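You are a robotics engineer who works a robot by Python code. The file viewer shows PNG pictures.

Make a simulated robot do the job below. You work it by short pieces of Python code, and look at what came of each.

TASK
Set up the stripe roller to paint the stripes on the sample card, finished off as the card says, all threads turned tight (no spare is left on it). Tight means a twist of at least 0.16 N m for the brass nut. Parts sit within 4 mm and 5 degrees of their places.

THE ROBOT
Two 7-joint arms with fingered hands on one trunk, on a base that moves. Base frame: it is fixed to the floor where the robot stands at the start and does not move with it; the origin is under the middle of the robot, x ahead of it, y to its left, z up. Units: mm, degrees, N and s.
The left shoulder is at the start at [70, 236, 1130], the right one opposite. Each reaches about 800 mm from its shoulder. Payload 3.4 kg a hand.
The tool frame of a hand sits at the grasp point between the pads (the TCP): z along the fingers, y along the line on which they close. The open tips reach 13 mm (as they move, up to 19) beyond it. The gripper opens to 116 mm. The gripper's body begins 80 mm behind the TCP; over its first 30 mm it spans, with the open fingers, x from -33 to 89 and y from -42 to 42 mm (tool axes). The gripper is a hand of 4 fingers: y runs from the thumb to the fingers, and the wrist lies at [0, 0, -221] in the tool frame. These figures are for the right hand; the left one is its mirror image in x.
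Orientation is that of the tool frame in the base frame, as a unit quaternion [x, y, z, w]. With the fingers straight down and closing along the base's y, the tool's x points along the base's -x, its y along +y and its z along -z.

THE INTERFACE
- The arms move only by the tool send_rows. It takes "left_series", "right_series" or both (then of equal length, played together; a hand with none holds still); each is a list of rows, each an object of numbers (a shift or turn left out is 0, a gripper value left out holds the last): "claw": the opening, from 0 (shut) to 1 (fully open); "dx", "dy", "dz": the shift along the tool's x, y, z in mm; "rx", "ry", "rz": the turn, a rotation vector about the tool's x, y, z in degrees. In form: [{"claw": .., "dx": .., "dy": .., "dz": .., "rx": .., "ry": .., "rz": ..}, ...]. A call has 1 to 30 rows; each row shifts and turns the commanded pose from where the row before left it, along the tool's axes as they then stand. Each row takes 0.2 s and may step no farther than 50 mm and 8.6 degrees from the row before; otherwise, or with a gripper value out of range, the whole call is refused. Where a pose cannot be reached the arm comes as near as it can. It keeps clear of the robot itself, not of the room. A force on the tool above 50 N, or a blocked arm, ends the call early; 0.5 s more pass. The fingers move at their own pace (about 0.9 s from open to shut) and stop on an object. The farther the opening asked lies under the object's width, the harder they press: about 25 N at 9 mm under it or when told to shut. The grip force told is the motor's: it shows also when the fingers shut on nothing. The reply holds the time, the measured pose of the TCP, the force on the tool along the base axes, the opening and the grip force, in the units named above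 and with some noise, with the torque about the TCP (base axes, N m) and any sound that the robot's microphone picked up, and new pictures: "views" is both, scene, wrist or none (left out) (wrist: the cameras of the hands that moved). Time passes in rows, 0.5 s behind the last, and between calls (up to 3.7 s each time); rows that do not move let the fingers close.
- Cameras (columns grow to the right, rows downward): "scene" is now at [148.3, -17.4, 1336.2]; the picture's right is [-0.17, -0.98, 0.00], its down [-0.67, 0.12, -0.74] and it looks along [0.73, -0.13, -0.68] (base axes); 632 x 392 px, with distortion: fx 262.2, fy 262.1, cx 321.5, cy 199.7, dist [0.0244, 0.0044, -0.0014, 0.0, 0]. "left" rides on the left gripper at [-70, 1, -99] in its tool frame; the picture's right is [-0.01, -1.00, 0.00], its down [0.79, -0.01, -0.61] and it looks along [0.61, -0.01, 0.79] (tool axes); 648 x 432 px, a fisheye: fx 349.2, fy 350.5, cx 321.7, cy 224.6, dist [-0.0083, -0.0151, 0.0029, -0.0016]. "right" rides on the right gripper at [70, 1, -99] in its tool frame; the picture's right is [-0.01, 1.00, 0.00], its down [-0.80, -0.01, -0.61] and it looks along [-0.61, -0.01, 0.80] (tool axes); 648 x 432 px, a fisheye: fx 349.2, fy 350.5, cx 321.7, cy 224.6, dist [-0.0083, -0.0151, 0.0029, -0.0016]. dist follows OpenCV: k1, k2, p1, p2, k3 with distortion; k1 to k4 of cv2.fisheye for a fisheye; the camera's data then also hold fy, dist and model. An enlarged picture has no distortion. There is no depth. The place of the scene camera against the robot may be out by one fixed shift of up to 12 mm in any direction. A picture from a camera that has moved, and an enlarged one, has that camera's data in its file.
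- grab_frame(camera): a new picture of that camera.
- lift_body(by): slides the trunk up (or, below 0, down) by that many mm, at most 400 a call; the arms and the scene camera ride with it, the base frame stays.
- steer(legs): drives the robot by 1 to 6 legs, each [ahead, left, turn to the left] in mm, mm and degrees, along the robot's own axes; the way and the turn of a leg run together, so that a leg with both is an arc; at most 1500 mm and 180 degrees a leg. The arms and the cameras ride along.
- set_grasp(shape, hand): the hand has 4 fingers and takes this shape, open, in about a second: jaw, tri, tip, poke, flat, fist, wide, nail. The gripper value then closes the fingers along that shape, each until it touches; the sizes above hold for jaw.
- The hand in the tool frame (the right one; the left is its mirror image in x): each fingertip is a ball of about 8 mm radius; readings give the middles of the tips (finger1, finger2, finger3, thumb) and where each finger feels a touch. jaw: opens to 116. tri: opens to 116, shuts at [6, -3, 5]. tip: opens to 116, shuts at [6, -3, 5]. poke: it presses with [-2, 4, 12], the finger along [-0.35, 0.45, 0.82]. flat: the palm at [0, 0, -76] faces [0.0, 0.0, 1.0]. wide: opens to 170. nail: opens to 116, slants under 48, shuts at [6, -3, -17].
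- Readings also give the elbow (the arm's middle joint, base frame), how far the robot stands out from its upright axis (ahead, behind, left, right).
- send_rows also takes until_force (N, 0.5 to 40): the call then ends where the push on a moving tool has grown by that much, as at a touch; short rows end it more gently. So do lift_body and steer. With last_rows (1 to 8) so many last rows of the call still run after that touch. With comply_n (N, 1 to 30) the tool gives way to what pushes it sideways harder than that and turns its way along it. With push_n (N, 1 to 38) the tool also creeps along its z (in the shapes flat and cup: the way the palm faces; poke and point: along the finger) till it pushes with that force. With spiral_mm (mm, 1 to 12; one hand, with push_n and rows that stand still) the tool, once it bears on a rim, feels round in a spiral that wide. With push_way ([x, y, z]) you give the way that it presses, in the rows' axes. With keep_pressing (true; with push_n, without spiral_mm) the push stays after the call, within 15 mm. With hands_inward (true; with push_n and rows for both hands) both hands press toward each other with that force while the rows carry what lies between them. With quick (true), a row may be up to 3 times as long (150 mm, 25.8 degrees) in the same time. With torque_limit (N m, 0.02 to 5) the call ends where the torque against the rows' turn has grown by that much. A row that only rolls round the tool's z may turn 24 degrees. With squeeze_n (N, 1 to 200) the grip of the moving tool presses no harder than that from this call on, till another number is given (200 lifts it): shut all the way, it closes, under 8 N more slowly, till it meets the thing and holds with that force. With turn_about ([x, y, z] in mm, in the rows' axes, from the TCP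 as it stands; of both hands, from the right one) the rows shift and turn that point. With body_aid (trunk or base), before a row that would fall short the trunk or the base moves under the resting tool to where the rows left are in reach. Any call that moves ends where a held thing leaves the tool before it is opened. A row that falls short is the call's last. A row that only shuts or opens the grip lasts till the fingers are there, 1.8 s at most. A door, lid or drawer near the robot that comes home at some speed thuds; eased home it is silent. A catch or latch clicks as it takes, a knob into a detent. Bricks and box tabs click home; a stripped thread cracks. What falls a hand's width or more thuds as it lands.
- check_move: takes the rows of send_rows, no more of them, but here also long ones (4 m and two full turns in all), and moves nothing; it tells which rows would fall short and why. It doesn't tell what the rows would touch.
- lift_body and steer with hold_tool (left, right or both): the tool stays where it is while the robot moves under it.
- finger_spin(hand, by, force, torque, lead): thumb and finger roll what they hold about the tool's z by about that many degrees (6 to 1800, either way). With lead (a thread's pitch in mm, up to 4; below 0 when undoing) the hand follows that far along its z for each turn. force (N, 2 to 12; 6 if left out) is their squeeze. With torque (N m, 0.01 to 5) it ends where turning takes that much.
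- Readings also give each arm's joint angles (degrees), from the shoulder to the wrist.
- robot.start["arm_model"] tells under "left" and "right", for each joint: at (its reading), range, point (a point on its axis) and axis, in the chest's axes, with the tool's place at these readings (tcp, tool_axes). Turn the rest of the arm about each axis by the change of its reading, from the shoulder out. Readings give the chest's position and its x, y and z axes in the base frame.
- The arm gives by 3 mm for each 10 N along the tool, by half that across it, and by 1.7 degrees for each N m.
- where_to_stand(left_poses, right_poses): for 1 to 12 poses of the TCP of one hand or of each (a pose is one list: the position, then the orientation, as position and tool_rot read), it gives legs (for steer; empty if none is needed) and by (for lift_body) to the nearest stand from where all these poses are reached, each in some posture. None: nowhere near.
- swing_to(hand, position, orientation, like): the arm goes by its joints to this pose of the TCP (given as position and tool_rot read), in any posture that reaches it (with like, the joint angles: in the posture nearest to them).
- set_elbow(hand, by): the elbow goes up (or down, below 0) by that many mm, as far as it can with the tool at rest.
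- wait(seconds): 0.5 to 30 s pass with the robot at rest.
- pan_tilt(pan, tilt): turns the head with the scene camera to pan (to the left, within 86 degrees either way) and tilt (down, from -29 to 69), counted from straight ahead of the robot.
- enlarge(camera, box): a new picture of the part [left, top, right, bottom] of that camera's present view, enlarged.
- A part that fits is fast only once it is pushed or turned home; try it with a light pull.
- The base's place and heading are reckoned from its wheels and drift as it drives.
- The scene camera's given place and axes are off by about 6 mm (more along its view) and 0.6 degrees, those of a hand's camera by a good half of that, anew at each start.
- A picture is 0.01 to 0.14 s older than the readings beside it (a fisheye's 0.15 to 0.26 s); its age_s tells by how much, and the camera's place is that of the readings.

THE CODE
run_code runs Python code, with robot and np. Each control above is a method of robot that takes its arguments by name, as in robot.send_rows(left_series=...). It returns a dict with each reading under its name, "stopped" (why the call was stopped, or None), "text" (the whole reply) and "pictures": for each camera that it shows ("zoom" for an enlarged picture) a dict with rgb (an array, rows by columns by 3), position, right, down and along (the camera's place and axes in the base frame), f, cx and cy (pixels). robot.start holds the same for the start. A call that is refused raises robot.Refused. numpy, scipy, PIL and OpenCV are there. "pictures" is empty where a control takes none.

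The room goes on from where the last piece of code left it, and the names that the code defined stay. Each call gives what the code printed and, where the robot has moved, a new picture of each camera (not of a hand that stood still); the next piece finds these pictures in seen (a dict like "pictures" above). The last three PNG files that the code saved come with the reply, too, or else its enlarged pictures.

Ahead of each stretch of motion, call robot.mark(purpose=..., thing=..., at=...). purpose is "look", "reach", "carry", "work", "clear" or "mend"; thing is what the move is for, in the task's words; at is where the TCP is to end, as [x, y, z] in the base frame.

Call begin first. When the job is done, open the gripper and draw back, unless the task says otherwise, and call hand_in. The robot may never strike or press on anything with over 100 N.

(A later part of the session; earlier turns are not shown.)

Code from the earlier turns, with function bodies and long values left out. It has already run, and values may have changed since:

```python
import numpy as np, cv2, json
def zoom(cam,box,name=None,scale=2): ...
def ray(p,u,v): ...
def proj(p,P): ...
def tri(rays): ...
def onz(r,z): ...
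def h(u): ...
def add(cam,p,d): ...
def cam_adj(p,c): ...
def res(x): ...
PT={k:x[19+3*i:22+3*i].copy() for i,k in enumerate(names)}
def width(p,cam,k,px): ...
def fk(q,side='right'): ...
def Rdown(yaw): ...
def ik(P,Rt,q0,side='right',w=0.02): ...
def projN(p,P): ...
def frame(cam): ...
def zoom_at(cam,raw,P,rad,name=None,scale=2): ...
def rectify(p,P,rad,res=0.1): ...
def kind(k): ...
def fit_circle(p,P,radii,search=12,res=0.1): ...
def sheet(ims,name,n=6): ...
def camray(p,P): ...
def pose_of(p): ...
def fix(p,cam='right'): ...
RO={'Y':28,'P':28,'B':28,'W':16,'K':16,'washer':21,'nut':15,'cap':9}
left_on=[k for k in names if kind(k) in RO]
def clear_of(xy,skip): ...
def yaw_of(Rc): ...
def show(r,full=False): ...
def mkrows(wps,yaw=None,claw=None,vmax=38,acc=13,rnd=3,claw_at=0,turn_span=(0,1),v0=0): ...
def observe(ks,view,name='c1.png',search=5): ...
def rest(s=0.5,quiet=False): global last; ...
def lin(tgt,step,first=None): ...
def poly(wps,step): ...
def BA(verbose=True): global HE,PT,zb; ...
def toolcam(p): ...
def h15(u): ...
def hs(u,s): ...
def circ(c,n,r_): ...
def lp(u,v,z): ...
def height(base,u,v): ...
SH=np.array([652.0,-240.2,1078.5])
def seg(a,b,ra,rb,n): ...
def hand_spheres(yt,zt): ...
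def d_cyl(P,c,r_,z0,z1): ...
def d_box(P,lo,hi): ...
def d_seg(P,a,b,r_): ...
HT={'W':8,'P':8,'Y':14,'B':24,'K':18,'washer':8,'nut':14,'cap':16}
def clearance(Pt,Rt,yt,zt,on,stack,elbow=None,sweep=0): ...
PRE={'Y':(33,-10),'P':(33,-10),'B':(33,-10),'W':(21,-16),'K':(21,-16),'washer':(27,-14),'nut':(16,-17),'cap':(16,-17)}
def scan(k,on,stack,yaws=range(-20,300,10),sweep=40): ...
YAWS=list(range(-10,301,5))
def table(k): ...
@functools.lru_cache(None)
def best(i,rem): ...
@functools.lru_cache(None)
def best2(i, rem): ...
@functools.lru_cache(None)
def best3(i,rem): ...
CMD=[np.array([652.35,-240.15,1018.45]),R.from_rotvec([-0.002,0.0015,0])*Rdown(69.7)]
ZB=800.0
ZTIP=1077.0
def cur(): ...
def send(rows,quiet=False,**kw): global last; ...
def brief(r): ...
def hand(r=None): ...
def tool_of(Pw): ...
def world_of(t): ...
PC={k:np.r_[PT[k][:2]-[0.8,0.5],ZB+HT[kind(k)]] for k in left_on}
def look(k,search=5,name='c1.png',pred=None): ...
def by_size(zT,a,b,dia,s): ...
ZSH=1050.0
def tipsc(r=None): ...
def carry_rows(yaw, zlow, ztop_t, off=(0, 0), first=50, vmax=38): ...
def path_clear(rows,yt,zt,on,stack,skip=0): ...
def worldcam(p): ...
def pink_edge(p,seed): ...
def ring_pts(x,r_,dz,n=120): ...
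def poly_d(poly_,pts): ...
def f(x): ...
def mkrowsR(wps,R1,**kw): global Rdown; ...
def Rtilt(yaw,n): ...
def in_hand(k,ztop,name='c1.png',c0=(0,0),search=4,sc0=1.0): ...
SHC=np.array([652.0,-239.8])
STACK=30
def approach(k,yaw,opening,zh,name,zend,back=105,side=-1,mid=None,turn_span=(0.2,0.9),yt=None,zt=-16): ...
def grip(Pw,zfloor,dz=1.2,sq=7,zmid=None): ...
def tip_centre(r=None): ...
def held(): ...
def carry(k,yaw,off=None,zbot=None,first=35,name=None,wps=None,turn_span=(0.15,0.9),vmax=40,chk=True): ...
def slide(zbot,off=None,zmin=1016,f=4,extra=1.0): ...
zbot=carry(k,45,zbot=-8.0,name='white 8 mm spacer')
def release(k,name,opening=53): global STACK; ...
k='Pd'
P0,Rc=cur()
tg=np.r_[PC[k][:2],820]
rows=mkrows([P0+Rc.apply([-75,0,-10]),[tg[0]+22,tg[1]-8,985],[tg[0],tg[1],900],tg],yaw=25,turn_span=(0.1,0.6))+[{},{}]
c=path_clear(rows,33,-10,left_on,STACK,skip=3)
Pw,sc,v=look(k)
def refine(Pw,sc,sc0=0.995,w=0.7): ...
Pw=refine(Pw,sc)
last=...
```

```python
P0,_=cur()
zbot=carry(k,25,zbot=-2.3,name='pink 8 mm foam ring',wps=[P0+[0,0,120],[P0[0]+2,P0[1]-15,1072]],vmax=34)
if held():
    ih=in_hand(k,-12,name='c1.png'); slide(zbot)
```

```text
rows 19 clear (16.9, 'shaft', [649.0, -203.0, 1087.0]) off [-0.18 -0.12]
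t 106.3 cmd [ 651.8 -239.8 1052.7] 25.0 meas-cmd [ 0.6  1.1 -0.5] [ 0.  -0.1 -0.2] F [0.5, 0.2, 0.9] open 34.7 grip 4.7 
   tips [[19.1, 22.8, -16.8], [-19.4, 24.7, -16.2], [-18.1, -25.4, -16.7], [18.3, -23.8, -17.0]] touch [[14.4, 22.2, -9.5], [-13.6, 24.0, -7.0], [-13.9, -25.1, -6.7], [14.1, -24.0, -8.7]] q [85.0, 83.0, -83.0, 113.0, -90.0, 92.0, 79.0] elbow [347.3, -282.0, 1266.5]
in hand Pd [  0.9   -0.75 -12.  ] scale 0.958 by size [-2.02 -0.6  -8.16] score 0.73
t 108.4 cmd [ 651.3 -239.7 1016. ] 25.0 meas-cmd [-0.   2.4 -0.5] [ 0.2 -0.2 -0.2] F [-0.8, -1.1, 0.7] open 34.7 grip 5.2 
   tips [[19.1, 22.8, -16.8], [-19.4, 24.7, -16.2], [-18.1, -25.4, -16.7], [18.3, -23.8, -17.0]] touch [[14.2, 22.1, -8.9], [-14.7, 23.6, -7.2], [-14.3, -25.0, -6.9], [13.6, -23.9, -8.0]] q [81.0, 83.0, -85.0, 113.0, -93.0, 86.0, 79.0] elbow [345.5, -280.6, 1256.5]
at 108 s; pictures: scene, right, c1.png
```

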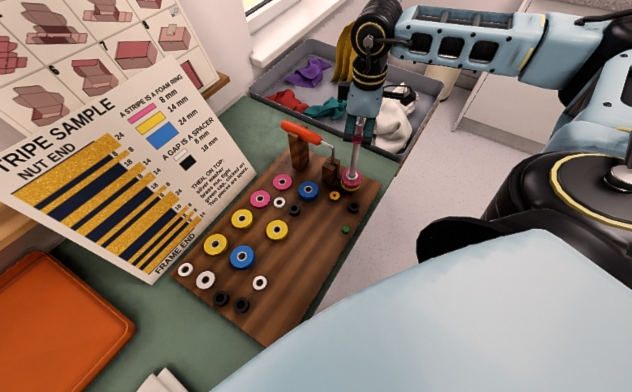

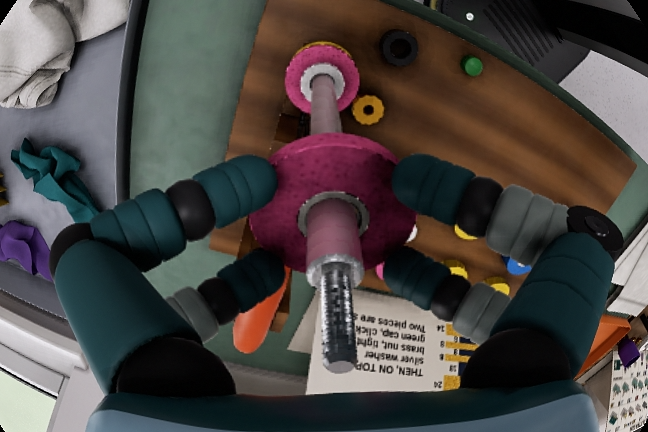

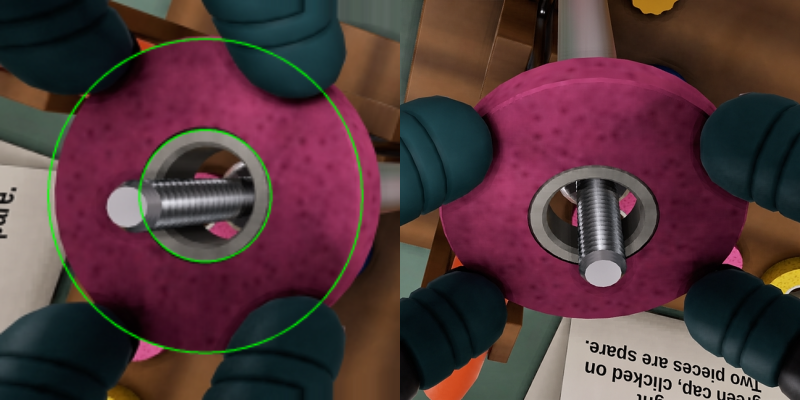

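```python
release(k,'pink 8 mm foam ring')
k='Kb'; Pw,sc,v=approach(k,18,24,824,'black 18 mm spacer',794,back=70,mid=[722,-110,1010])
```

```text
t 109.6 cmd [ 651.3 -239.7 1016. ] 25.0 meas-cmd [-0.6  2.2 -0.7] [ 0.1 -0.2 -0.2] F [0.14, -0.3, -0.16] open 52.9 grip 0.1 
    {'heard': 'thud'}
rows 19 clear (15.4, 'Kb', [668.0, 180.0, 824.0])
t 114.2 cmd [666.4 180.  824. ] 18.0 meas-cmd [ 2.1  1.6 -0.9] [ 0.  -0.2 -0.1] F [-0.11, -0.17, -0.34] open 24.1 grip 0.1 
   tips [[19.2, 20.3, -18.0], [-18.4, 20.4, -17.9], [-19.2, -20.2, -17.7], [19.3, -20.0, -17.1]] touch None q [62.0, 11.0, -105.0, 99.0, -122.0, 76.0, 152.0] elbow [586.3, -99.4, 1133.3]
look Kb [665.7 176.3 818. ] d [-0.7 -3.6] scale 1.009 score 0.52
at 114 s; pictures: scene, right, c1.png
```

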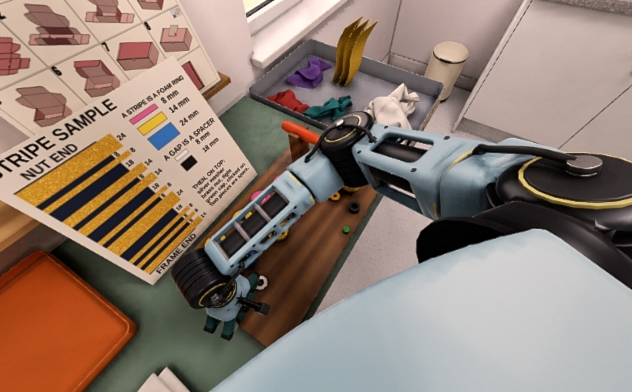

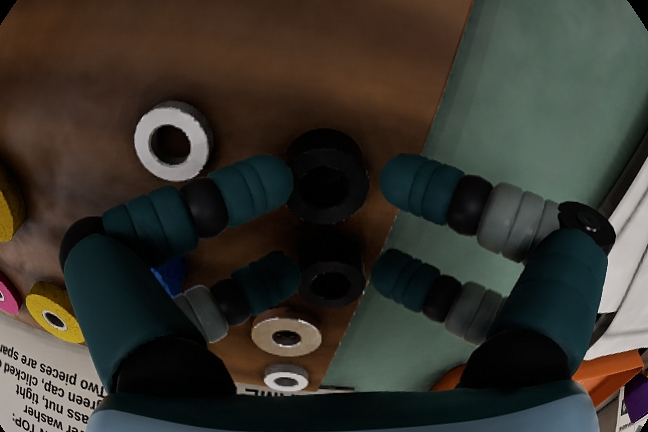

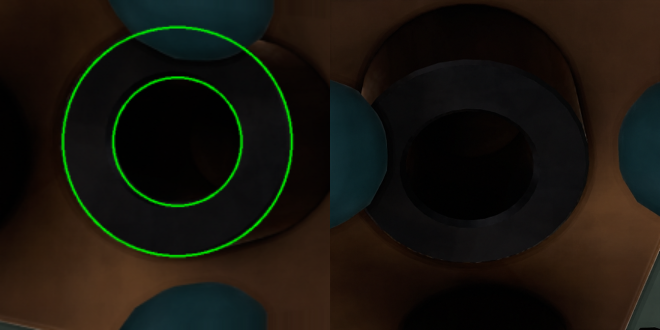

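```python
zt_=grip(Pw,794,dz=0,sq=8,zmid=819)
assert held()
zbot=carry(k,25,name='black 18 mm spacer')
if held(): slide(zbot)
```

```text
t 116.0 cmd [665.7 176.3 794. ] 18.0 meas-cmd [1.7 3.  1.1] [ 0.  -0.1 -0.1] F [0.5, -1.0, 0.8] open 24.1 grip 0.1 
   tips [[19.2, 20.3, -18.0], [-18.4, 20.4, -17.9], [-19.2, -20.2, -17.7], [19.3, -20.0, -17.1]] touch None q [60.0, 10.0, -107.0, 95.0, -124.0, 73.0, 150.0] elbow [580.0, -95.8, 1121.2]
t 117.6 cmd [665.7 176.3 794. ] 18.0 meas-cmd [1.7 3.  1. ] [ 0.  -0.2 -0.1] F [-0.14, 0.04, 0.07] open 6.5 grip 7.8 
   tips [[19.2, 9.8, -19.0], [-19.2, 10.1, -19.4], [-18.6, -10.1, -18.7], [18.5, -11.1, -19.6]] touch [[13.6, 7.4, -18.6], [-14.2, 7.1, -14.3], [-14.0, -6.2, -19.5], [14.0, -7.4, -13.9]] q [60.0, 10.0, -107.0, 95.0, -124.0, 73.0, 150.0] elbow [580.0, -95.8, 1121.2]
rows 22 clear (16.1, 'shaft', [653.0, -229.0, 1083.0]) off [ 0.09 -0.33]
t 123.1 cmd [ 652.  -239.5 1049. ] 25.0 meas-cmd [ 0.   2.1 -1.2] [ 0.1 -0.6 -0.4] F [-0.4, -0.7, -0.2] open 6.4 grip 7.9 
   tips [[19.2, 9.8, -19.0], [-19.2, 10.1, -19.4], [-18.6, -10.1, -18.7], [18.5, -11.1, -19.6]] touch [[13.4, 5.7, -18.9], [-14.8, 7.2, -15.4], [-13.9, -6.5, -19.4], [14.0, -6.6, -15.3]] q [84.0, 83.0, -83.0, 114.0, -90.0, 91.0, 79.0] elbow [347.1, -280.7, 1264.2]
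t 125.2 cmd [ 651.9 -239.5 1016. ] 25.0 meas-cmd [ 0.8  2.5 -1.1] [ 0.2 -0.5 -0.4] F [-0.1, -0.8, 0.3] open 6.4 grip 8.2 
   tips [[19.2, 9.8, -19.0], [-19.2, 10.1, -19.4], [-18.6, -10.1, -18.7], [18.5, -11.1, -19.6]] touch [[14.1, 5.6, -19.4], [-13.7, 6.9, -14.8], [-14.6, -6.8, -18.4], [14.3, -7.6, -13.9]] q [80.0, 83.0, -85.0, 113.0, -93.0, 86.0, 79.0] elbow [347.3, -285.2, 1258.2]
at 125 s; pictures: scene, right
```

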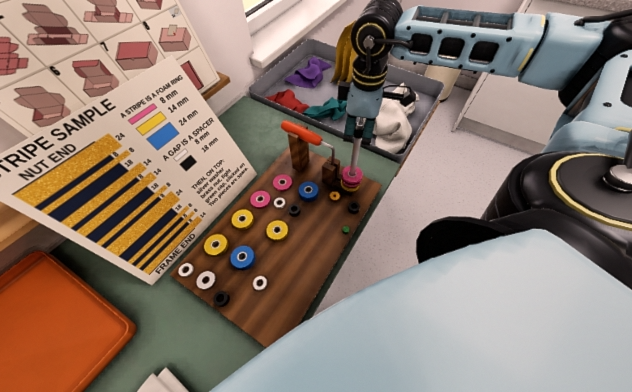

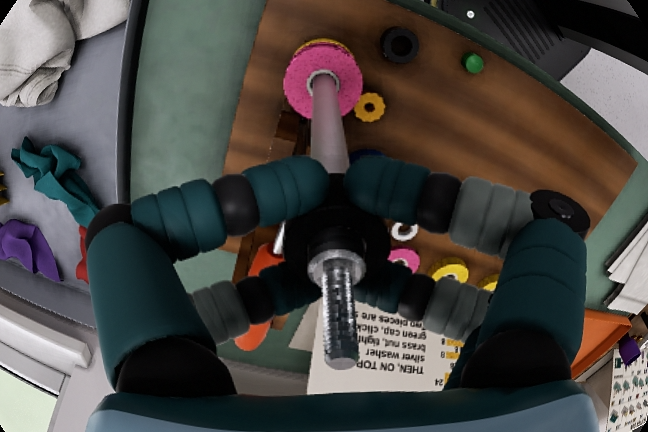

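```python
release(k,'black 18 mm spacer')
for j in left_on: PC[j][:2]+=[-0.7,-2.3]
k='Ba'; Pw,sc,v=approach(k,20,53,836,'blue 24 mm foam ring',801,back=70,mid=[735,-110,1010],zt=-10)
```

```text
t 126.5 cmd [ 651.9 -239.5 1016. ] 25.0 meas-cmd [ 0.8  2.6 -1.1] [ 0.2 -0.5 -0.4] F [-0.16, -0.06, -0.05] open 53.2 grip 0.0 
    {'heard': 'thud'}
rows 17 clear (14.3, 'Ba', [744.0, 98.0, 836.0])
t 130.7 cmd [742.9  98.6 836. ] 20.0 meas-cmd [-0.5  2.3 -0.4] [ 0.2 -0.3  0. ] F [0.07, -0.13, 0.12] open 53.3 grip 0.0 
   tips [[18.8, 32.5, -9.5], [-19.9, 32.7, -9.9], [-19.3, -33.0, -9.8], [18.6, -33.2, -9.3]] touch None q [68.0, 19.0, -102.0, 92.0, -113.0, 72.0, 132.0] elbow [581.0, -138.6, 1159.5]
look Ba [744.1  95.8 824. ] d [ 1.2 -2.8] scale 0.997 score 1.17
at 131 s; pictures: scene, right, c1.png
```

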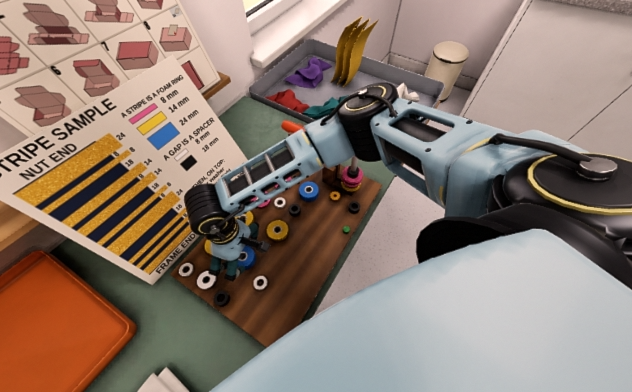

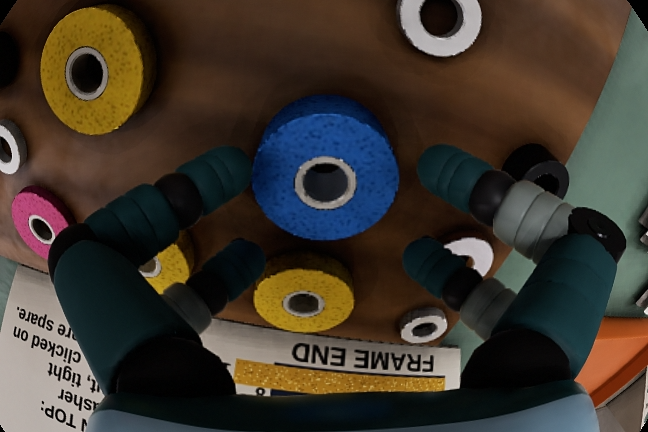

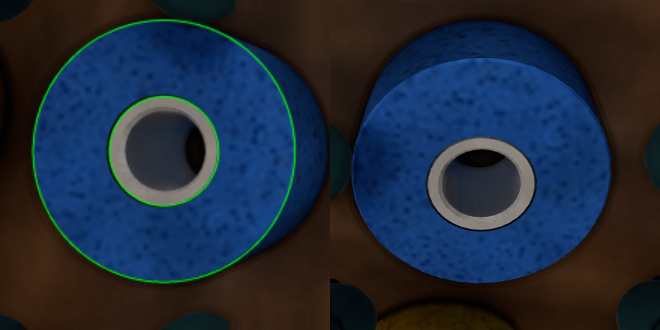

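```python
Pw=refine(Pw,sc)
zt_=grip(Pw,801,dz=1.5,sq=8,zmid=831)
assert held()
zbot=carry(k,22,name='blue 24 mm foam ring',first=40)
if held(): slide(zbot)
```

```text
t 132.8 cmd [744.   95.8 801. ] 20.0 meas-cmd [0.8 2.5 0.1] [ 0.2 -0.3  0. ] F [0.3, 0.1, -0.9] open 53.3 grip 0.1 
   tips [[18.8, 32.5, -9.5], [-19.9, 32.7, -9.9], [-19.3, -33.0, -9.8], [18.6, -33.2, -9.3]] touch None q [65.0, 18.0, -103.0, 86.0, -115.0, 68.0, 130.0] elbow [576.4, -127.8, 1145.7]
t 133.9 cmd [744.   95.8 799.5] 20.0 meas-cmd [3.  1.9 1.3] [ 0.2 -0.3  0. ] F [0.0, -0.15, 0.14] open 46.7 grip 8.4 
   tips [[18.9, 25.9, -14.4], [-18.9, 27.7, -14.1], [-18.5, -26.3, -13.7], [19.2, -27.6, -13.8]] touch [[14.8, 21.6, -14.0], [-14.0, 23.2, -14.0], [-15.7, -22.8, -14.0], [15.6, -23.2, -14.0]] q [64.0, 18.0, -103.0, 86.0, -115.0, 68.0, 129.0] elbow [576.9, -127.4, 1145.7]
rows 20 clear (15.9, 'shaft', [663.0, -202.0, 1089.0]) off [-0.09 -0.08]
t 138.9 cmd [ 651.9 -239.8 1054.5] 22.0 meas-cmd [-1.   1.5 -0.5] [ 0.1 -0.1  0.1] F [-0.3, 0.5, 0.1] open 46.6 grip 7.8 
   tips [[18.9, 25.9, -14.4], [-18.9, 27.7, -14.1], [-18.5, -26.3, -13.7], [19.6, -27.3, -14.1]] touch [[14.5, 22.0, -14.2], [-16.0, 23.3, -14.1], [-16.0, -23.6, -14.4], [14.7, -22.7, -13.7]] q [86.0, 83.0, -84.0, 113.0, -90.0, 92.0, 82.0] elbow [346.1, -284.0, 1263.7]
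t 141.3 cmd [ 651.9 -239.9 1016. ] 22.0 meas-cmd [ 0.   2.8 -0.5] [ 0.1 -0.1  0.1] F [0.8, -0.8, 0.3] open 46.2 grip 8.1 
   tips [[18.9, 25.9, -14.4], [-18.9, 27.7, -14.1], [-18.5, -26.3, -13.7], [19.6, -27.3, -14.1]] touch [[14.7, 22.1, -13.9], [-14.9, 23.0, -13.9], [-15.9, -23.6, -14.0], [15.1, -23.0, -14.1]] q [82.0, 83.0, -86.0, 113.0, -93.0, 86.0, 82.0] elbow [349.2, -282.7, 1257.7]
at 141 s; pictures: scene, right
```

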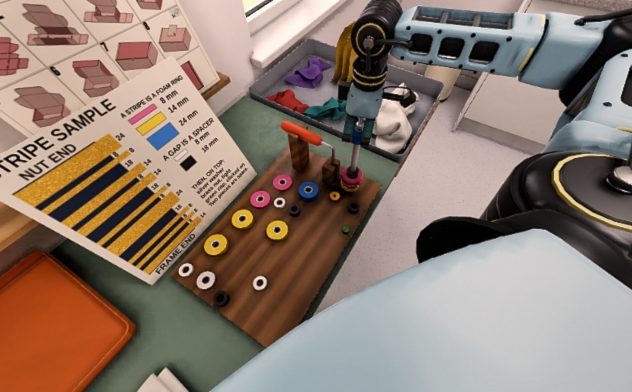

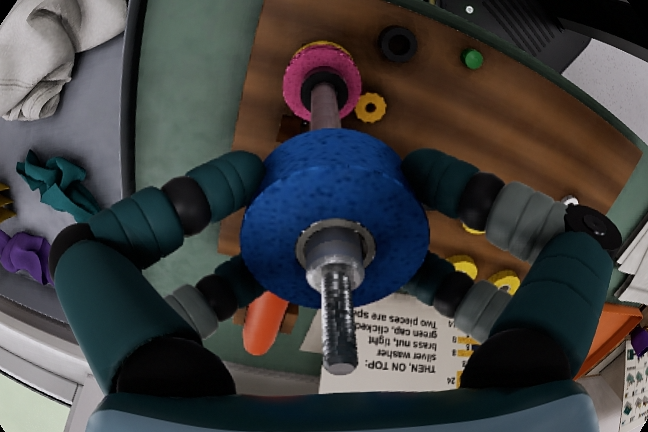

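```python
print(left_on,STACK)
PRE['W']=(18.5,-17); PRE['K']=(20,-17)
TAB={j:table(j) for j in left_on if j not in('Kd','nut')}
best3.cache_clear(); best2.cache_clear()
bc,bp=best3(6,tuple(left_on)); m=YAWS.index(20); print(bc[m],bp[m])
bc,bp=best2(6,tuple(left_on)); print(bc[m],bp[m])
for j,rem in [('We',left_on),('Pb',[a for a in left_on if a!='We']),('Pb',left_on),('Pc',['Bb','nut','Yb']),('Bb',['nut'])]:
    print(j,{y:(round(float(v[0])),v[1]) for y,v in scan(j,rem,200,yaws=range(0,301,10),sweep=120 if j in('Bb','Pc') else 30).items() if v[0]>2})
```

```text
['Bb', 'Ka', 'Kc', 'Kd', 'Pb', 'Pc', 'Wa', 'Wb', 'We', 'Ya', 'Yb', 'Yc', 'cap', 'nut', 'washer'] 64
118.66257372996743 (('Wb', 25, 28.4), ('Pb', 55, 3.6), ('Ka', 25, 8.8), ('Ya', 40, 9.9), ('Wa', 25, 9.9), ('Yb', 30, 27.5), ('Kc', 95, 8.1), ('Pc', 240, 2.2), ('We', 260, 10.1), ('Bb', 265, 8.3), ('washer', 255, 36.7))
113.66505110349964 (('Wa', 25, 6.1), ('Pc', 240, 2.2), ('Kc', 275, 8.1), ('Yc', 245, 15.0), ('Wb', 235, 46.8), ('Yb', 235, 5.9), ('Ka', 205, 8.8), ('Pb', 220, 10.3), ('We', 220, 26.3), ('Bb', 265, 8.3), ('washer', 255, 9.3))
We {20: (4, 'Pb'), 30: (3, 'Kc'), 200: (4, 'Pb'), 210: (3, 'Kc')}
Pb {140: (3, 'Yb')}
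Pb {}
Pc {240: (2, 'Bb')}
Bb {260: (2, 'post'), 270: (8, 'handle'), 280: (6, 'handle'), 290: (7, 'handle')}
at 141 s; pictures: none, as the robot has not moved
```

```python
release('Ba','blue 24 mm foam ring',opening=58)
k='Wb'; PC[k][1]-=1.5; Pw,sc,v=approach(k,30,22,815,'white 8 mm spacer',791,back=70,mid=[722,-110,1010])
```

```text
t 142.6 cmd [ 651.9 -239.9 1016. ] 22.0 meas-cmd [-0.3  2.9 -0.6] [ 0.1 -0.1  0.1] F [0.26, -0.15, 0.13] open 57.9 grip 0.1 
    {'heard': 'thud'}
rows 18 clear (14.6, 'Wb', [668.0, 116.0, 815.0])
t 147.1 cmd [669.5 115.8 815. ] 30.0 meas-cmd [-0.2  3.   1.8] [ 0.  -0.1 -0.2] F [-0.11, 0.0, 0.21] open 21.1 grip 0.0 
   tips [[18.8, 19.8, -16.3], [-19.4, 18.3, -17.5], [-19.1, -18.6, -16.8], [19.0, -18.3, -17.1]] touch None q [65.0, 22.0, -107.0, 104.0, -121.0, 72.0, 135.0] elbow [564.8, -146.8, 1145.2]
look Wb [669.5 114.8 808. ] d [-0.  -0.9] scale 0.997 score 0.93
at 147 s; pictures: scene, right, c1.png
```

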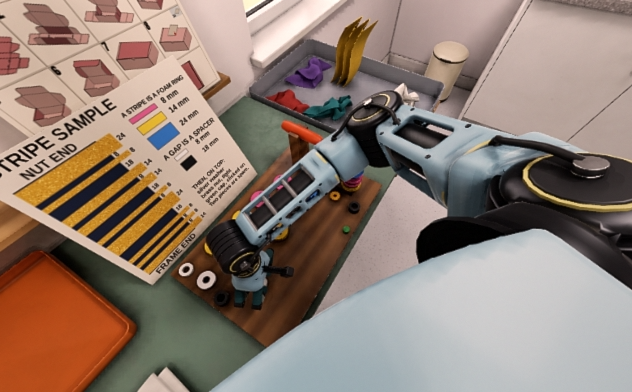

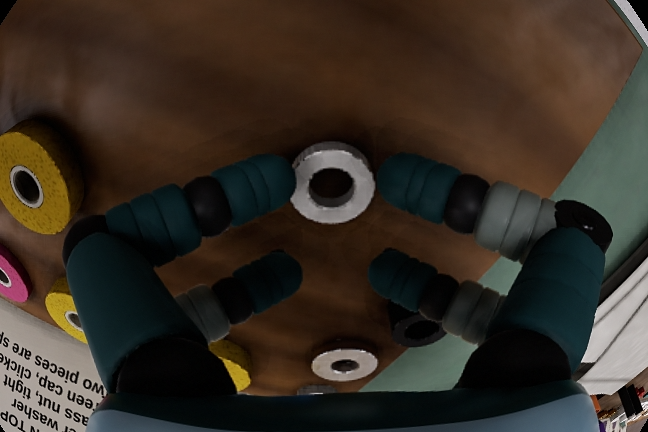

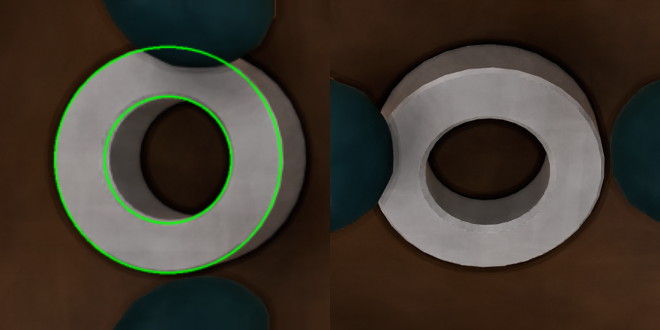

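```python
zt_=grip(Pw,786,dz=1.0,sq=7)
assert held()
zbot=carry(k,42,zbot=-7.0,name='white 8 mm spacer')
if held(): slide(zbot)
```

```text
t 149.2 cmd [669.5 114.8 792.3] 30.0 meas-cmd [0.6 2.8 0. ] [ 0.   0.  -0.2] F [-0.9, 0.5, -0.6] open 21.1 grip 0.0 | STOP stopped in row 7 (right hand): the force on the tool changed by as muc
   tips [[18.8, 19.8, -16.3], [-19.4, 18.3, -17.5], [-19.1, -18.6, -16.8], [19.0, -18.3, -17.1]] touch None q [62.0, 21.0, -108.0, 101.0, -123.0, 70.0, 134.0] elbow [564.0, -143.2, 1136.2]
t 150.7 cmd [669.5 114.8 791.3] 30.0 meas-cmd [ 1.5  2.3 -1.3] [ 0.   0.  -0.2] F [0.2, 0.54, 3.0] open 7.9 grip 7.1 
   tips [[19.6, 7.9, -18.1], [-19.0, 10.6, -19.5], [-19.7, -12.0, -17.7], [18.6, -12.3, -18.1]] touch [[13.7, 5.5, -17.0], [-15.0, 7.3, -17.1], [-13.4, -9.0, -17.2], [13.9, -7.8, -16.7]] q [62.0, 21.0, -108.0, 100.0, -123.0, 69.0, 134.0] elbow [565.1, -141.8, 1133.3]
rows 21 clear (13.9, 'shaft', [653.0, -229.0, 1082.0]) off [-0.34 -1.45]
t 156.1 cmd [ 650.8 -238.9 1048. ] 42.0 meas-cmd [-0.8  1.9 -1.2] [-0.2 -0.2 -0.2] F [0.8, -0.3, -0.3] open 5.5 grip 6.8 
   tips [[19.7, 7.2, -18.1], [-18.1, 9.7, -18.1], [-19.0, -11.3, -18.0], [18.8, -10.1, -18.7]] touch [[14.3, 4.1, -12.0], [-13.7, 7.3, -10.6], [-13.8, -9.0, -12.1], [12.9, -7.1, -15.9]] q [87.0, 83.0, -87.0, 114.0, -90.0, 90.0, 62.0] elbow [345.4, -283.7, 1266.3]
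t 158.2 cmd [ 650.9 -239.3 1016. ] 42.0 meas-cmd [ 0.2  2.  -1.2] [-0.1 -0.  -0.2] F [0.7, 0.2, 0.1] open 5.5 grip 7.0 
   tips [[19.7, 7.2, -18.1], [-18.1, 9.7, -18.1], [-19.0, -11.3, -18.0], [18.8, -10.1, -18.7]] touch [[14.2, 3.9, -12.4], [-14.3, 7.6, -11.1], [-14.0, -9.0, -12.2], [12.3, -7.1, -14.9]] q [84.0, 83.0, -89.0, 113.0, -93.0, 86.0, 62.0] elbow [346.2, -280.2, 1259.3]
at 158 s; pictures: scene, right
```

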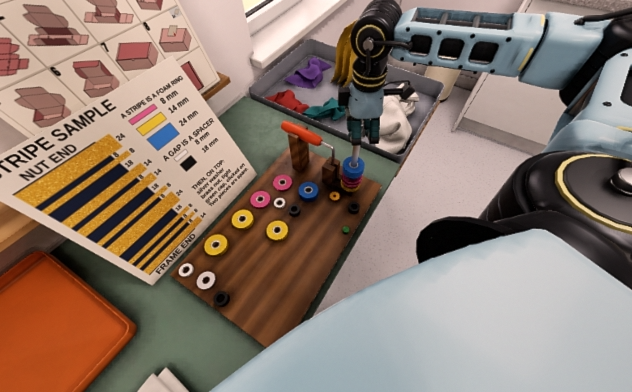

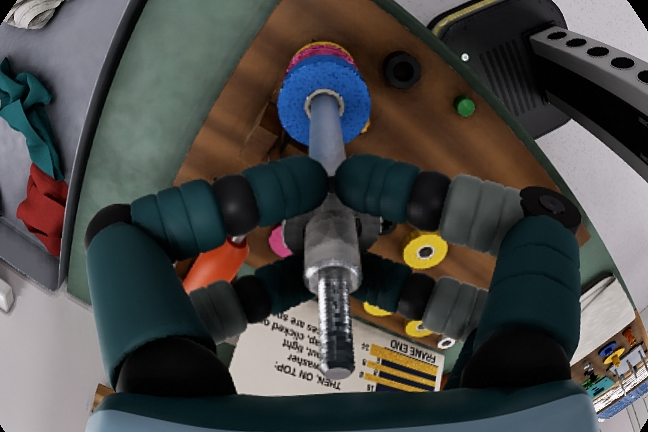

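```python
for y in range(44,66,2):
    on=[j for j in left_on if j!='Pb']; Pt=np.r_[PT['Pb'][:2],800.3]
    print(y,clearance(Pt,Rdown(y),33,-10,on,100,sweep=40),clearance(Pt,Rdown(y),33,-10,[],100,sweep=120))
rawl=fix(frame('left'),'left'); zl=zoom('left',[420,0,560,90],'c1.png',1.3); zs=zoom('scene',[190,90,310,215],'c2.png',1.8)
```

```text
44 (np.float64(-1.6606375603848367), 'Yb') (np.float64(12.291241311782528), 'card')
46 (np.float64(-0.9222458572898358), 'Yb') (np.float64(10.710287129699282), 'card')
48 (np.float64(-0.1272313794033888), 'Yb') (np.float64(9.206862810779057), 'card')
50 (np.float64(0.7985377366152377), 'Yb') (np.float64(7.782800045970134), 'card')
52 (np.float64(1.842350321184206), 'Yb') (np.float64(6.439833836391131), 'card')
54 (np.float64(2.9901809507344552), 'Yb') (np.float64(5.17960037950013), 'card')
56 (np.float64(4.003635075640659), 'card') (np.float64(4.003635075640659), 'card')
58 (np.float64(2.913370657391738), 'card') (np.float64(2.913370657391738), 'card')
60 (np.float64(1.9101354440045952), 'card') (np.float64(1.9101354440045952), 'card')
62 (np.float64(0.9951517230502986), 'card') (np.float64(0.9951517230502986), 'card')
64 (np.float64(0.16953426125019178), 'card') (np.float64(0.16953426125019178), 'card')
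at 158 s; pictures: c1.png, c2.png
```

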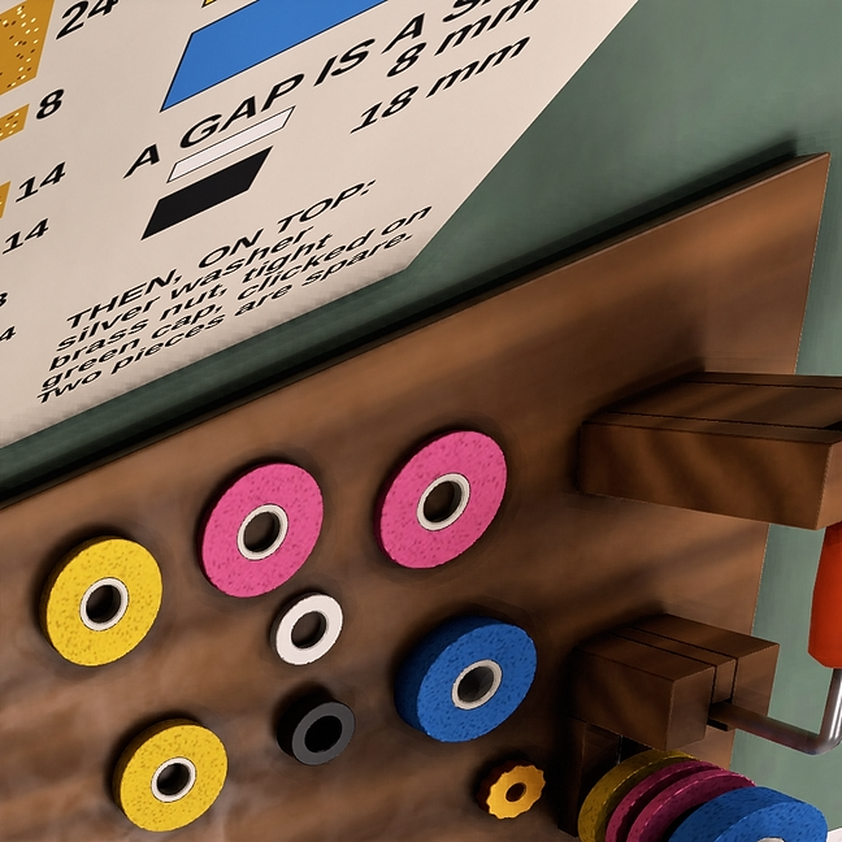

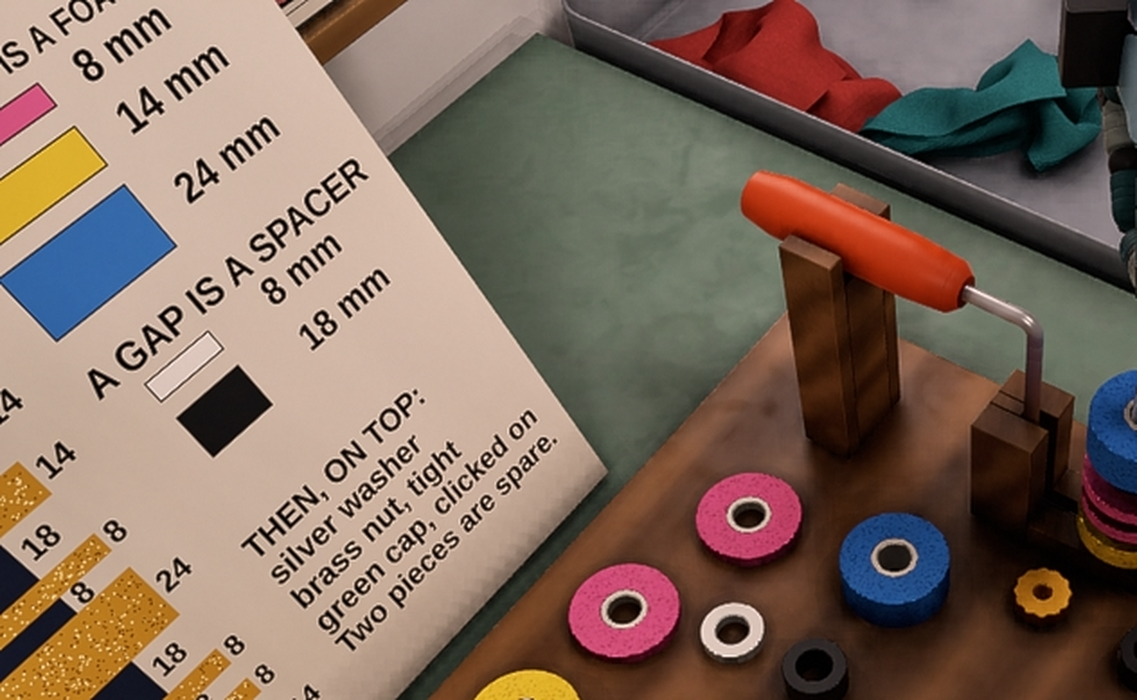

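```python
Lf,Sf=fix(zl,'left'),fix(zs,'scene')
def T2(a,b): return tri([ray(Lf,hs(a[0],1.3),hs(a[1],1.3)),ray(Sf,hs(b[0],1.8),hs(b[1],1.8))])
ref,e=T2((262,532),(624,609)); dlt=PT['Pb']-ref; print(ref,e,dlt)
for n,a,b in [('corner',(405,268),(607,471)),('blue',(162,110),(58,341)),('black',(142,239),(215,456)),('black r',(249,190),(272,404))]:
    P,e=T2(a,b); P=P+dlt; print(n,P.round(1),np.round(e,1),'model x',round(919-(P[1]+117)*0.088+(P[2]-786)*0.15,1))
```

```text
[835.44970229 -47.90281717 812.15972339] [0.007254333592491437, 0.00725433359235968] [-0.02681748 -2.88712531 -3.30415249]
corner [ 918.6 -117.4  787.8] [0.3 0.3] model x 919.3
blue [998.2  55.9 993. ] [0.7 0.7] model x 934.8
black [967.5  39.  923.6] [0.2 0.2] model x 925.9
black r [970.4   4.4 924.6] [0.6 0.6] model x 929.1
at 158 s; pictures: none, as the robot has not moved
```

```python
def clearance(Pt,Rt,yt,zt,on,stack,elbow=None,sweep=0):
    S,nf=hand_spheres(yt,zt); P=Rt.apply(S[:,:3])+Pt; rr=S[:,3]
    if elbow is not None:
        W_=Pt+Rt.apply([0,0,-221]); fa=(W_-elbow)/np.linalg.norm(W_-elbow); ax=np.cross(fa,Rt.apply([0,0,1])); ax/=np.linalg.norm(ax)
        ex=np.array(seg(W_-ax*22,W_+ax*22,36,36,3)+seg(W_,elbow,38,44,12)); P=np.vstack([P,ex[:,:3]]); rr=np.r_[rr,ex[:,3]]
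    if sweep: P=np.vstack([P+[0,0,dz] for dz in np.arange(0,sweep+1,10)]); rr=np.tile(rr,len(np.arange(0,sweep+1,10)))
    D={k:(d_cyl(P,PT[k],RO[kind(k)],790,801+HT[kind(k)])-rr).min() for k in on}
    D['shaft']=(d_cyl(P,SH,8,800,1079)-rr).min(); D['stack']=(d_cyl(P,SH,28,822,828+stack)-rr).min()
    D['post']=(d_box(P,[808,-246,800],[842,-196,946])-rr).min(); D['mid']=(d_box(P,[700,-253,800],[738,-210,875])-rr).min(); D['low']=(d_box(P,[634,-258,800],[700,-217,817])-rr).min()
    D['handle']=min((d_seg(P,[752,-226,941],[875,-216,941],14)-rr).min(),(d_seg(P,[718,-230,870],[718,-230,941],4)-rr).min(),(d_seg(P,[752,-226,941],[718,-230,941],4)-rr).min())
    xc=918-(P[:,1]+117)*0.088+(P[:,2]-788)*0.45; D['card']=np.where((P[:,2]<1160)&(P[:,1]>-150),(xc-P[:,0])*0.91-rr,99).min()
    k=min(D,key=D.get); return float(D[k]),k
on=[j for j in left_on if j!='Pb']; Pt=np.r_[PT['Pb'][:2],800.3]
cl={y:clearance(Pt,Rdown(y),33,-10,on,100,sweep=40) for y in range(50,76,2)}; print({y:(round(v[0],1),v[1]) for y,v in cl.items()})
yb=max(cl,key=lambda y:cl[y][0]); print(yb)
release('Wb','white 8 mm spacer')
k='Pb'; PC[k][1]-=1.5; Pw,sc,v=approach(k,yb,53,822,'pink 8 mm foam ring',798,back=100,zt=-10)
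```

```text
{50: (0.8, 'Yb'), 52: (1.8, 'Yb'), 54: (3.0, 'Yb'), 56: (4.2, 'Yb'), 58: (5.0, 'We'), 60: (3.9, 'We'), 62: (2.8, 'We'), 64: (1.7, 'We'), 66: (0.6, 'We'), 68: (-0.3, 'We'), 70: (-1.2, 'We'), 72: (-2.0, 'We'), 74: (-2.7, 'We')}
58
t 159.1 cmd [ 650.9 -239.3 1016. ] 42.0 meas-cmd [ 0.4  1.8 -1.3] [-0.1 -0.  -0.2] F [-0.25, 0.04, -0.1] open 52.8 grip 0.1 
    {'heard': 'thud'}
rows 15 clear (16.2, 'Pb', [832.0, -54.0, 822.0])
t 163.0 cmd [833.9 -55.1 822. ] 58.0 meas-cmd [ 0.9  1.  -3.5] [-0.1 -0.2 -0. ] F [-0.03, 0.03, 0.18] open 52.8 grip 0.0 
   tips [[18.9, 32.2, -11.1], [-19.1, 33.1, -10.3], [-19.6, -32.3, -11.5], [19.5, -32.9, -10.0]] touch None q [69.0, 24.0, -100.0, 64.0, -100.0, 66.0, 60.0] elbow [577.0, -158.9, 1169.9]
look Pb [835.8 -53.2 808. ] d [1.9 1.9] scale 1.03 score 1.2
at 163 s; pictures: scene, right, c1.png
```

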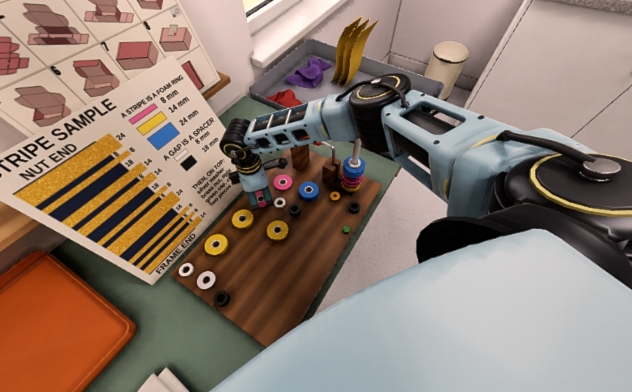

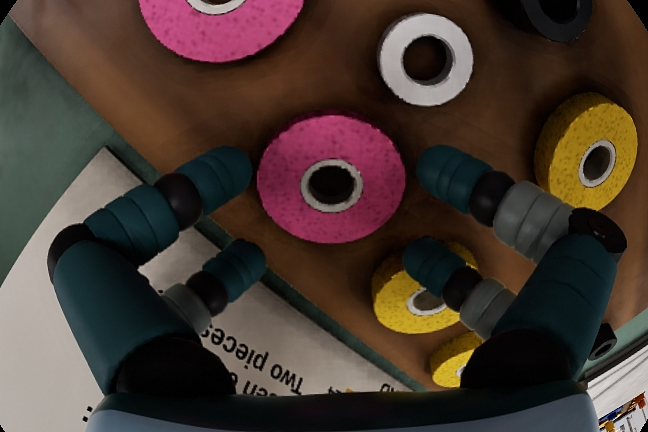

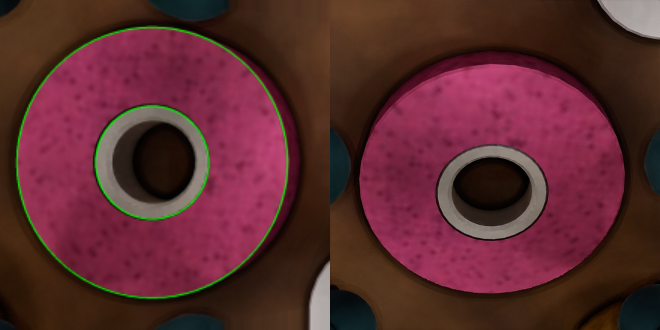

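```python
Pw=refine(Pw,sc,0.997,0.9); print(Pw)
zt_=grip(Pw,794,dz=2.0,sq=7,zmid=818)
robot.mark(purpose='carry',thing='pink 8 mm foam ring',at=[652,-240,1016])
send([dict(dz=-4),dict(dz=-8),{}]); hand(); ih=in_hand(k,-11,name='c1.png')
```

```text
[834.83996424 -54.92332817 811.27567655]
t 164.8 cmd [834.8 -54.9 799.1] 58.0 meas-cmd [2.  0.2 0. ] [-0.  -0.2 -0. ] F [0.1, 0.7, 1.1] open 52.7 grip 0.0 | STOP stopped in row 6 (right hand): the force on the tool changed by as muc
   tips [[18.9, 32.2, -11.1], [-19.1, 33.1, -10.3], [-19.6, -32.3, -11.5], [19.5, -32.9, -10.0]] touch [None, [-19.3, 33.3, -1.4], None, None] q [67.0, 21.0, -100.0, 59.0, -101.0, 64.0, 58.0] elbow [577.3, -143.9, 1159.3]
t 166.0 cmd [834.8 -54.9 797.1] 58.0 meas-cmd [0.3 1.2 0.8] [-0.1 -0.2 -0. ] F [0.08, 0.29, 1.9] open 40.7 grip 6.6 
   tips [[18.8, 24.9, -15.5], [-19.4, 24.7, -14.4], [-19.3, -25.2, -15.3], [19.1, -25.3, -15.1]] touch [[15.1, 21.8, -7.9], [-15.2, 22.7, -8.4], [-15.3, -22.5, -7.6], [15.2, -22.9, -8.1]] q [67.0, 21.0, -100.0, 59.0, -101.0, 64.0, 58.0] elbow [577.3, -143.9, 1159.3]
t 167.0 cmd [834.8 -54.9 809.1] 58.0 meas-cmd [1.4 1.1 1. ] [-0.1 -0.2 -0. ] F [-0.3, -0.4, 0.5] open 39.1 grip 6.6 
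   tips [[18.8, 24.9, -15.5], [-19.3, 24.5, -16.3], [-19.5, -24.4, -15.3], [18.5, -24.8, -16.1]] touch [[14.5, 22.3, -6.4], [-14.3, 23.6, -6.5], [-13.3, -24.1, -6.7], [13.7, -23.6, -6.8]] q [68.0, 22.0, -100.0, 61.0, -101.0, 65.0, 59.0] elbow [574.7, -152.6, 1163.8]
in hand Pb [  0.95  -0.25 -11.  ] scale 0.97 by size [-1.11 -0.13 -8.26] score 0.98
at 167 s; pictures: scene, right, c1.png
```

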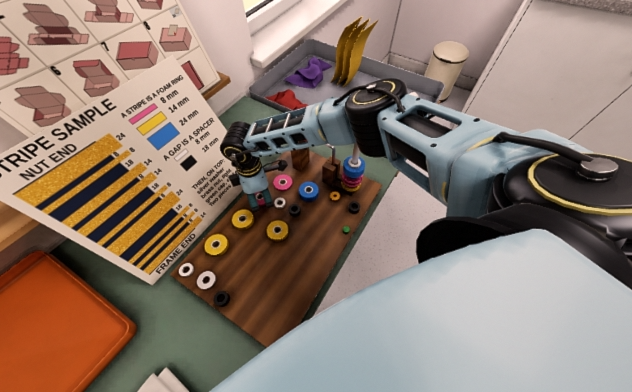

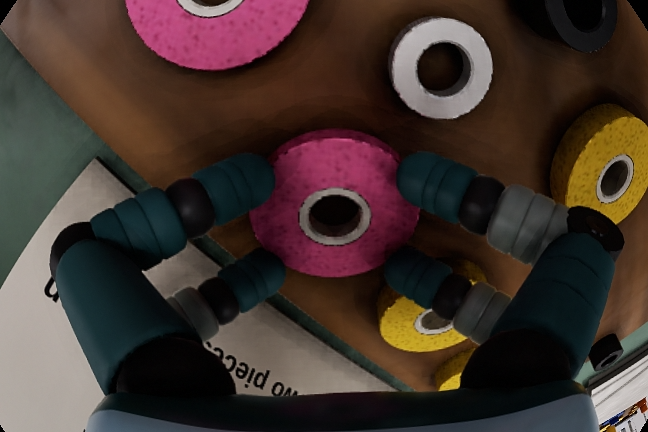

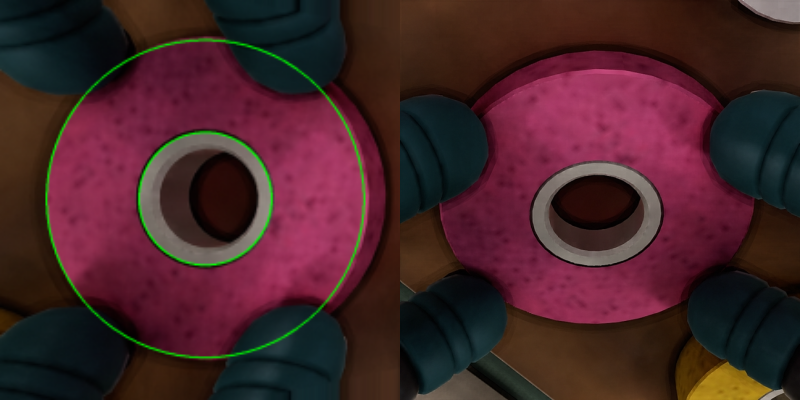

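```python
zbot=carry(k,40,zbot=-1.5,name='pink 8 mm foam ring',first=70,vmax=36)
if held(): slide(zbot)
```

```text
rows 20 clear (20.2, 'shaft', [665.0, -224.0, 1088.0]) off [0.13 0.05]
t 171.9 cmd [ 652.1 -239.8 1053.5] 40.0 meas-cmd [-1.1  1.9 -1.4] [ 0.1 -0.2 -0.1] F [0.0, 0.1, 0.3] open 39.3 grip 7.0 
   tips [[18.8, 24.9, -15.5], [-19.3, 24.5, -16.3], [-19.5, -24.4, -15.3], [18.5, -24.8, -16.1]] touch [[14.0, 23.2, -6.7], [-13.7, 24.3, -6.5], [-14.1, -24.0, -6.9], [14.2, -24.1, -7.2]] q [88.0, 83.0, -86.0, 114.0, -90.0, 91.0, 64.0] elbow [346.1, -281.1, 1265.6]
t 174.3 cmd [ 652.1 -239.8 1016. ] 40.0 meas-cmd [0.3 2.  0.9] [ 0.1 -0.2 -0.1] F [-0.8, 0.1, 0.5] open 39.3 grip 7.1 
   tips [[18.8, 24.9, -15.5], [-19.3, 24.5, -16.3], [-19.5, -24.4, -15.3], [18.5, -24.8, -16.1]] touch [[13.4, 23.3, -7.0], [-13.7, 24.1, -6.9], [-14.0, -24.5, -6.7], [14.1, -23.7, -7.5]] q [84.0, 83.0, -88.0, 113.0, -92.0, 86.0, 64.0] elbow [347.9, -282.0, 1259.8]
at 174 s; pictures: scene, right
```

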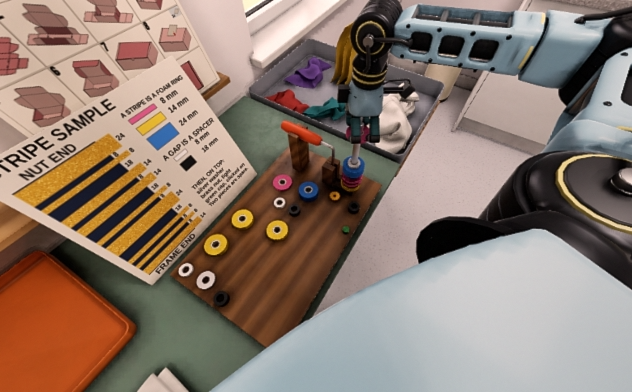

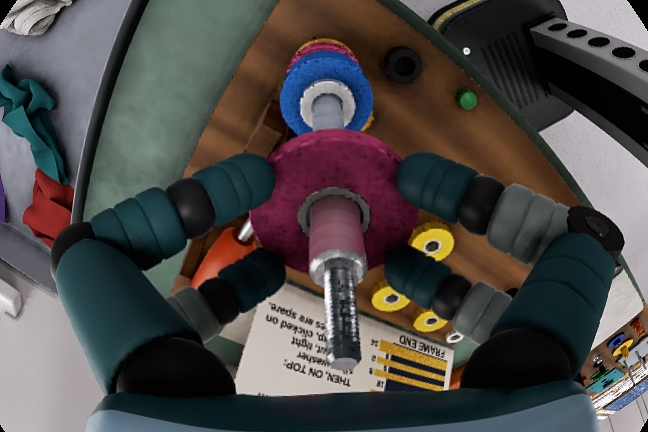

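```python
release('Pb','pink 8 mm foam ring')
k='Ka'; PC[k][1]-=1.5; Pw,sc,v=approach(k,25,24,826,'black 18 mm spacer',794,back=90,mid=[725,-90,1005])
```

```text
t 175.7 cmd [ 652.1 -239.8 1016. ] 40.0 meas-cmd [0.4 2.  0.5] [ 0.1 -0.2 -0.1] F [-0.26, -0.17, 0.05] open 53.1 grip 0.2 
rows 19 clear (16.2, 'Ka', [716.0, 194.0, 826.0])
t 180.5 cmd [713.1 194.1 826. ] 25.0 meas-cmd [-1.8  2.6 -1.7] [-0.1 -0.2 -0. ] F [0.28, 0.08, -0.35] open 23.6 grip 0.0 
   tips [[18.5, 20.0, -17.8], [-19.2, 19.5, -18.5], [-18.5, -19.7, -17.2], [19.4, -20.6, -17.4]] touch None q [66.0, 4.0, -105.0, 88.0, -115.0, 73.0, 139.0] elbow [602.5, -70.4, 1145.0]
look Ka [716.2 194.3 818. ] d [3.  0.2] scale 1.009 score 0.59
at 180 s; pictures: scene, right, c1.png
```

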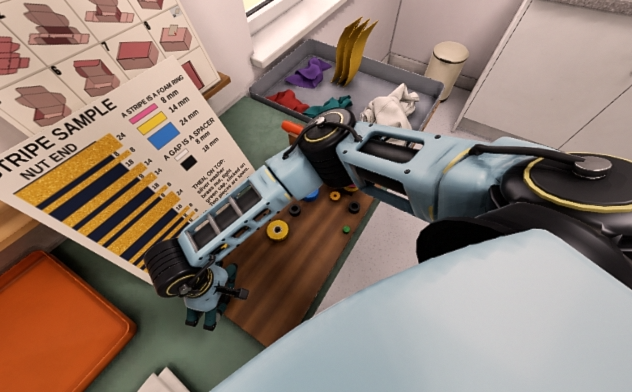

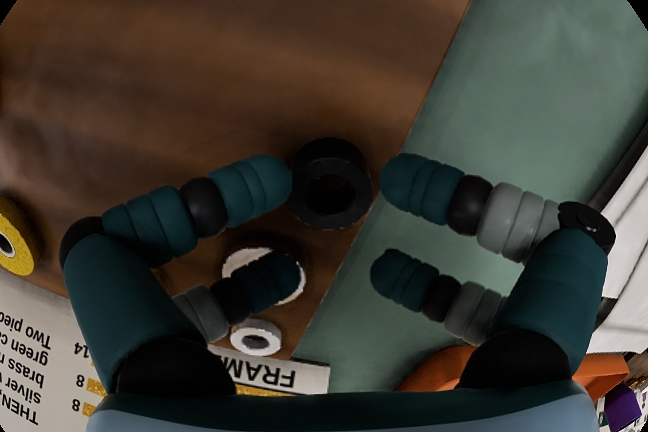

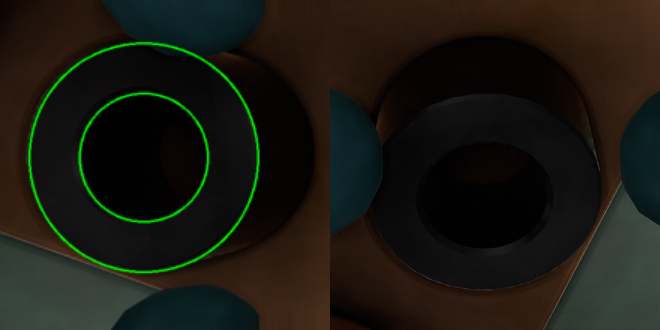

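```python
zl=zoom('left',[535,95,640,200],'c2.png',1.3)
Pw=refine(Pw,sc,1.0,0.5)
zt_=grip(Pw,795,dz=0,sq=8,zmid=821)
```

```text
t 182.5 cmd [715.9 194.2 795. ] 25.0 meas-cmd [0.9 3.1 0.3] [-0.1 -0.2 -0.2] F [-0.2, 0.2, -1.1] open 23.6 grip 0.1 
   tips [[18.5, 20.0, -17.8], [-19.2, 19.5, -18.5], [-18.5, -19.7, -17.2], [19.4, -20.6, -17.4]] touch None q [63.0, 2.0, -107.0, 81.0, -116.0, 70.0, 136.0] elbow [596.9, -58.9, 1132.0]
t 184.1 cmd [715.9 194.2 795. ] 25.0 meas-cmd [0.8 3.  0.2] [-0.1 -0.2 -0.2] F [-0.03, 0.0, 0.24] open 4.9 grip 8.4 
   tips [[18.3, 11.4, -17.4], [-18.3, 9.8, -18.8], [-19.2, -8.7, -18.4], [19.4, -9.6, -17.7]] touch [[13.4, 7.6, -15.2], [-14.3, 7.8, -15.6], [-14.5, -4.9, -15.6], [13.7, -7.2, -15.1]] q [63.0, 2.0, -107.0, 81.0, -116.0, 70.0, 136.0] elbow [596.9, -58.9, 1132.0]
at 184 s; pictures: scene, right, c2.png
```

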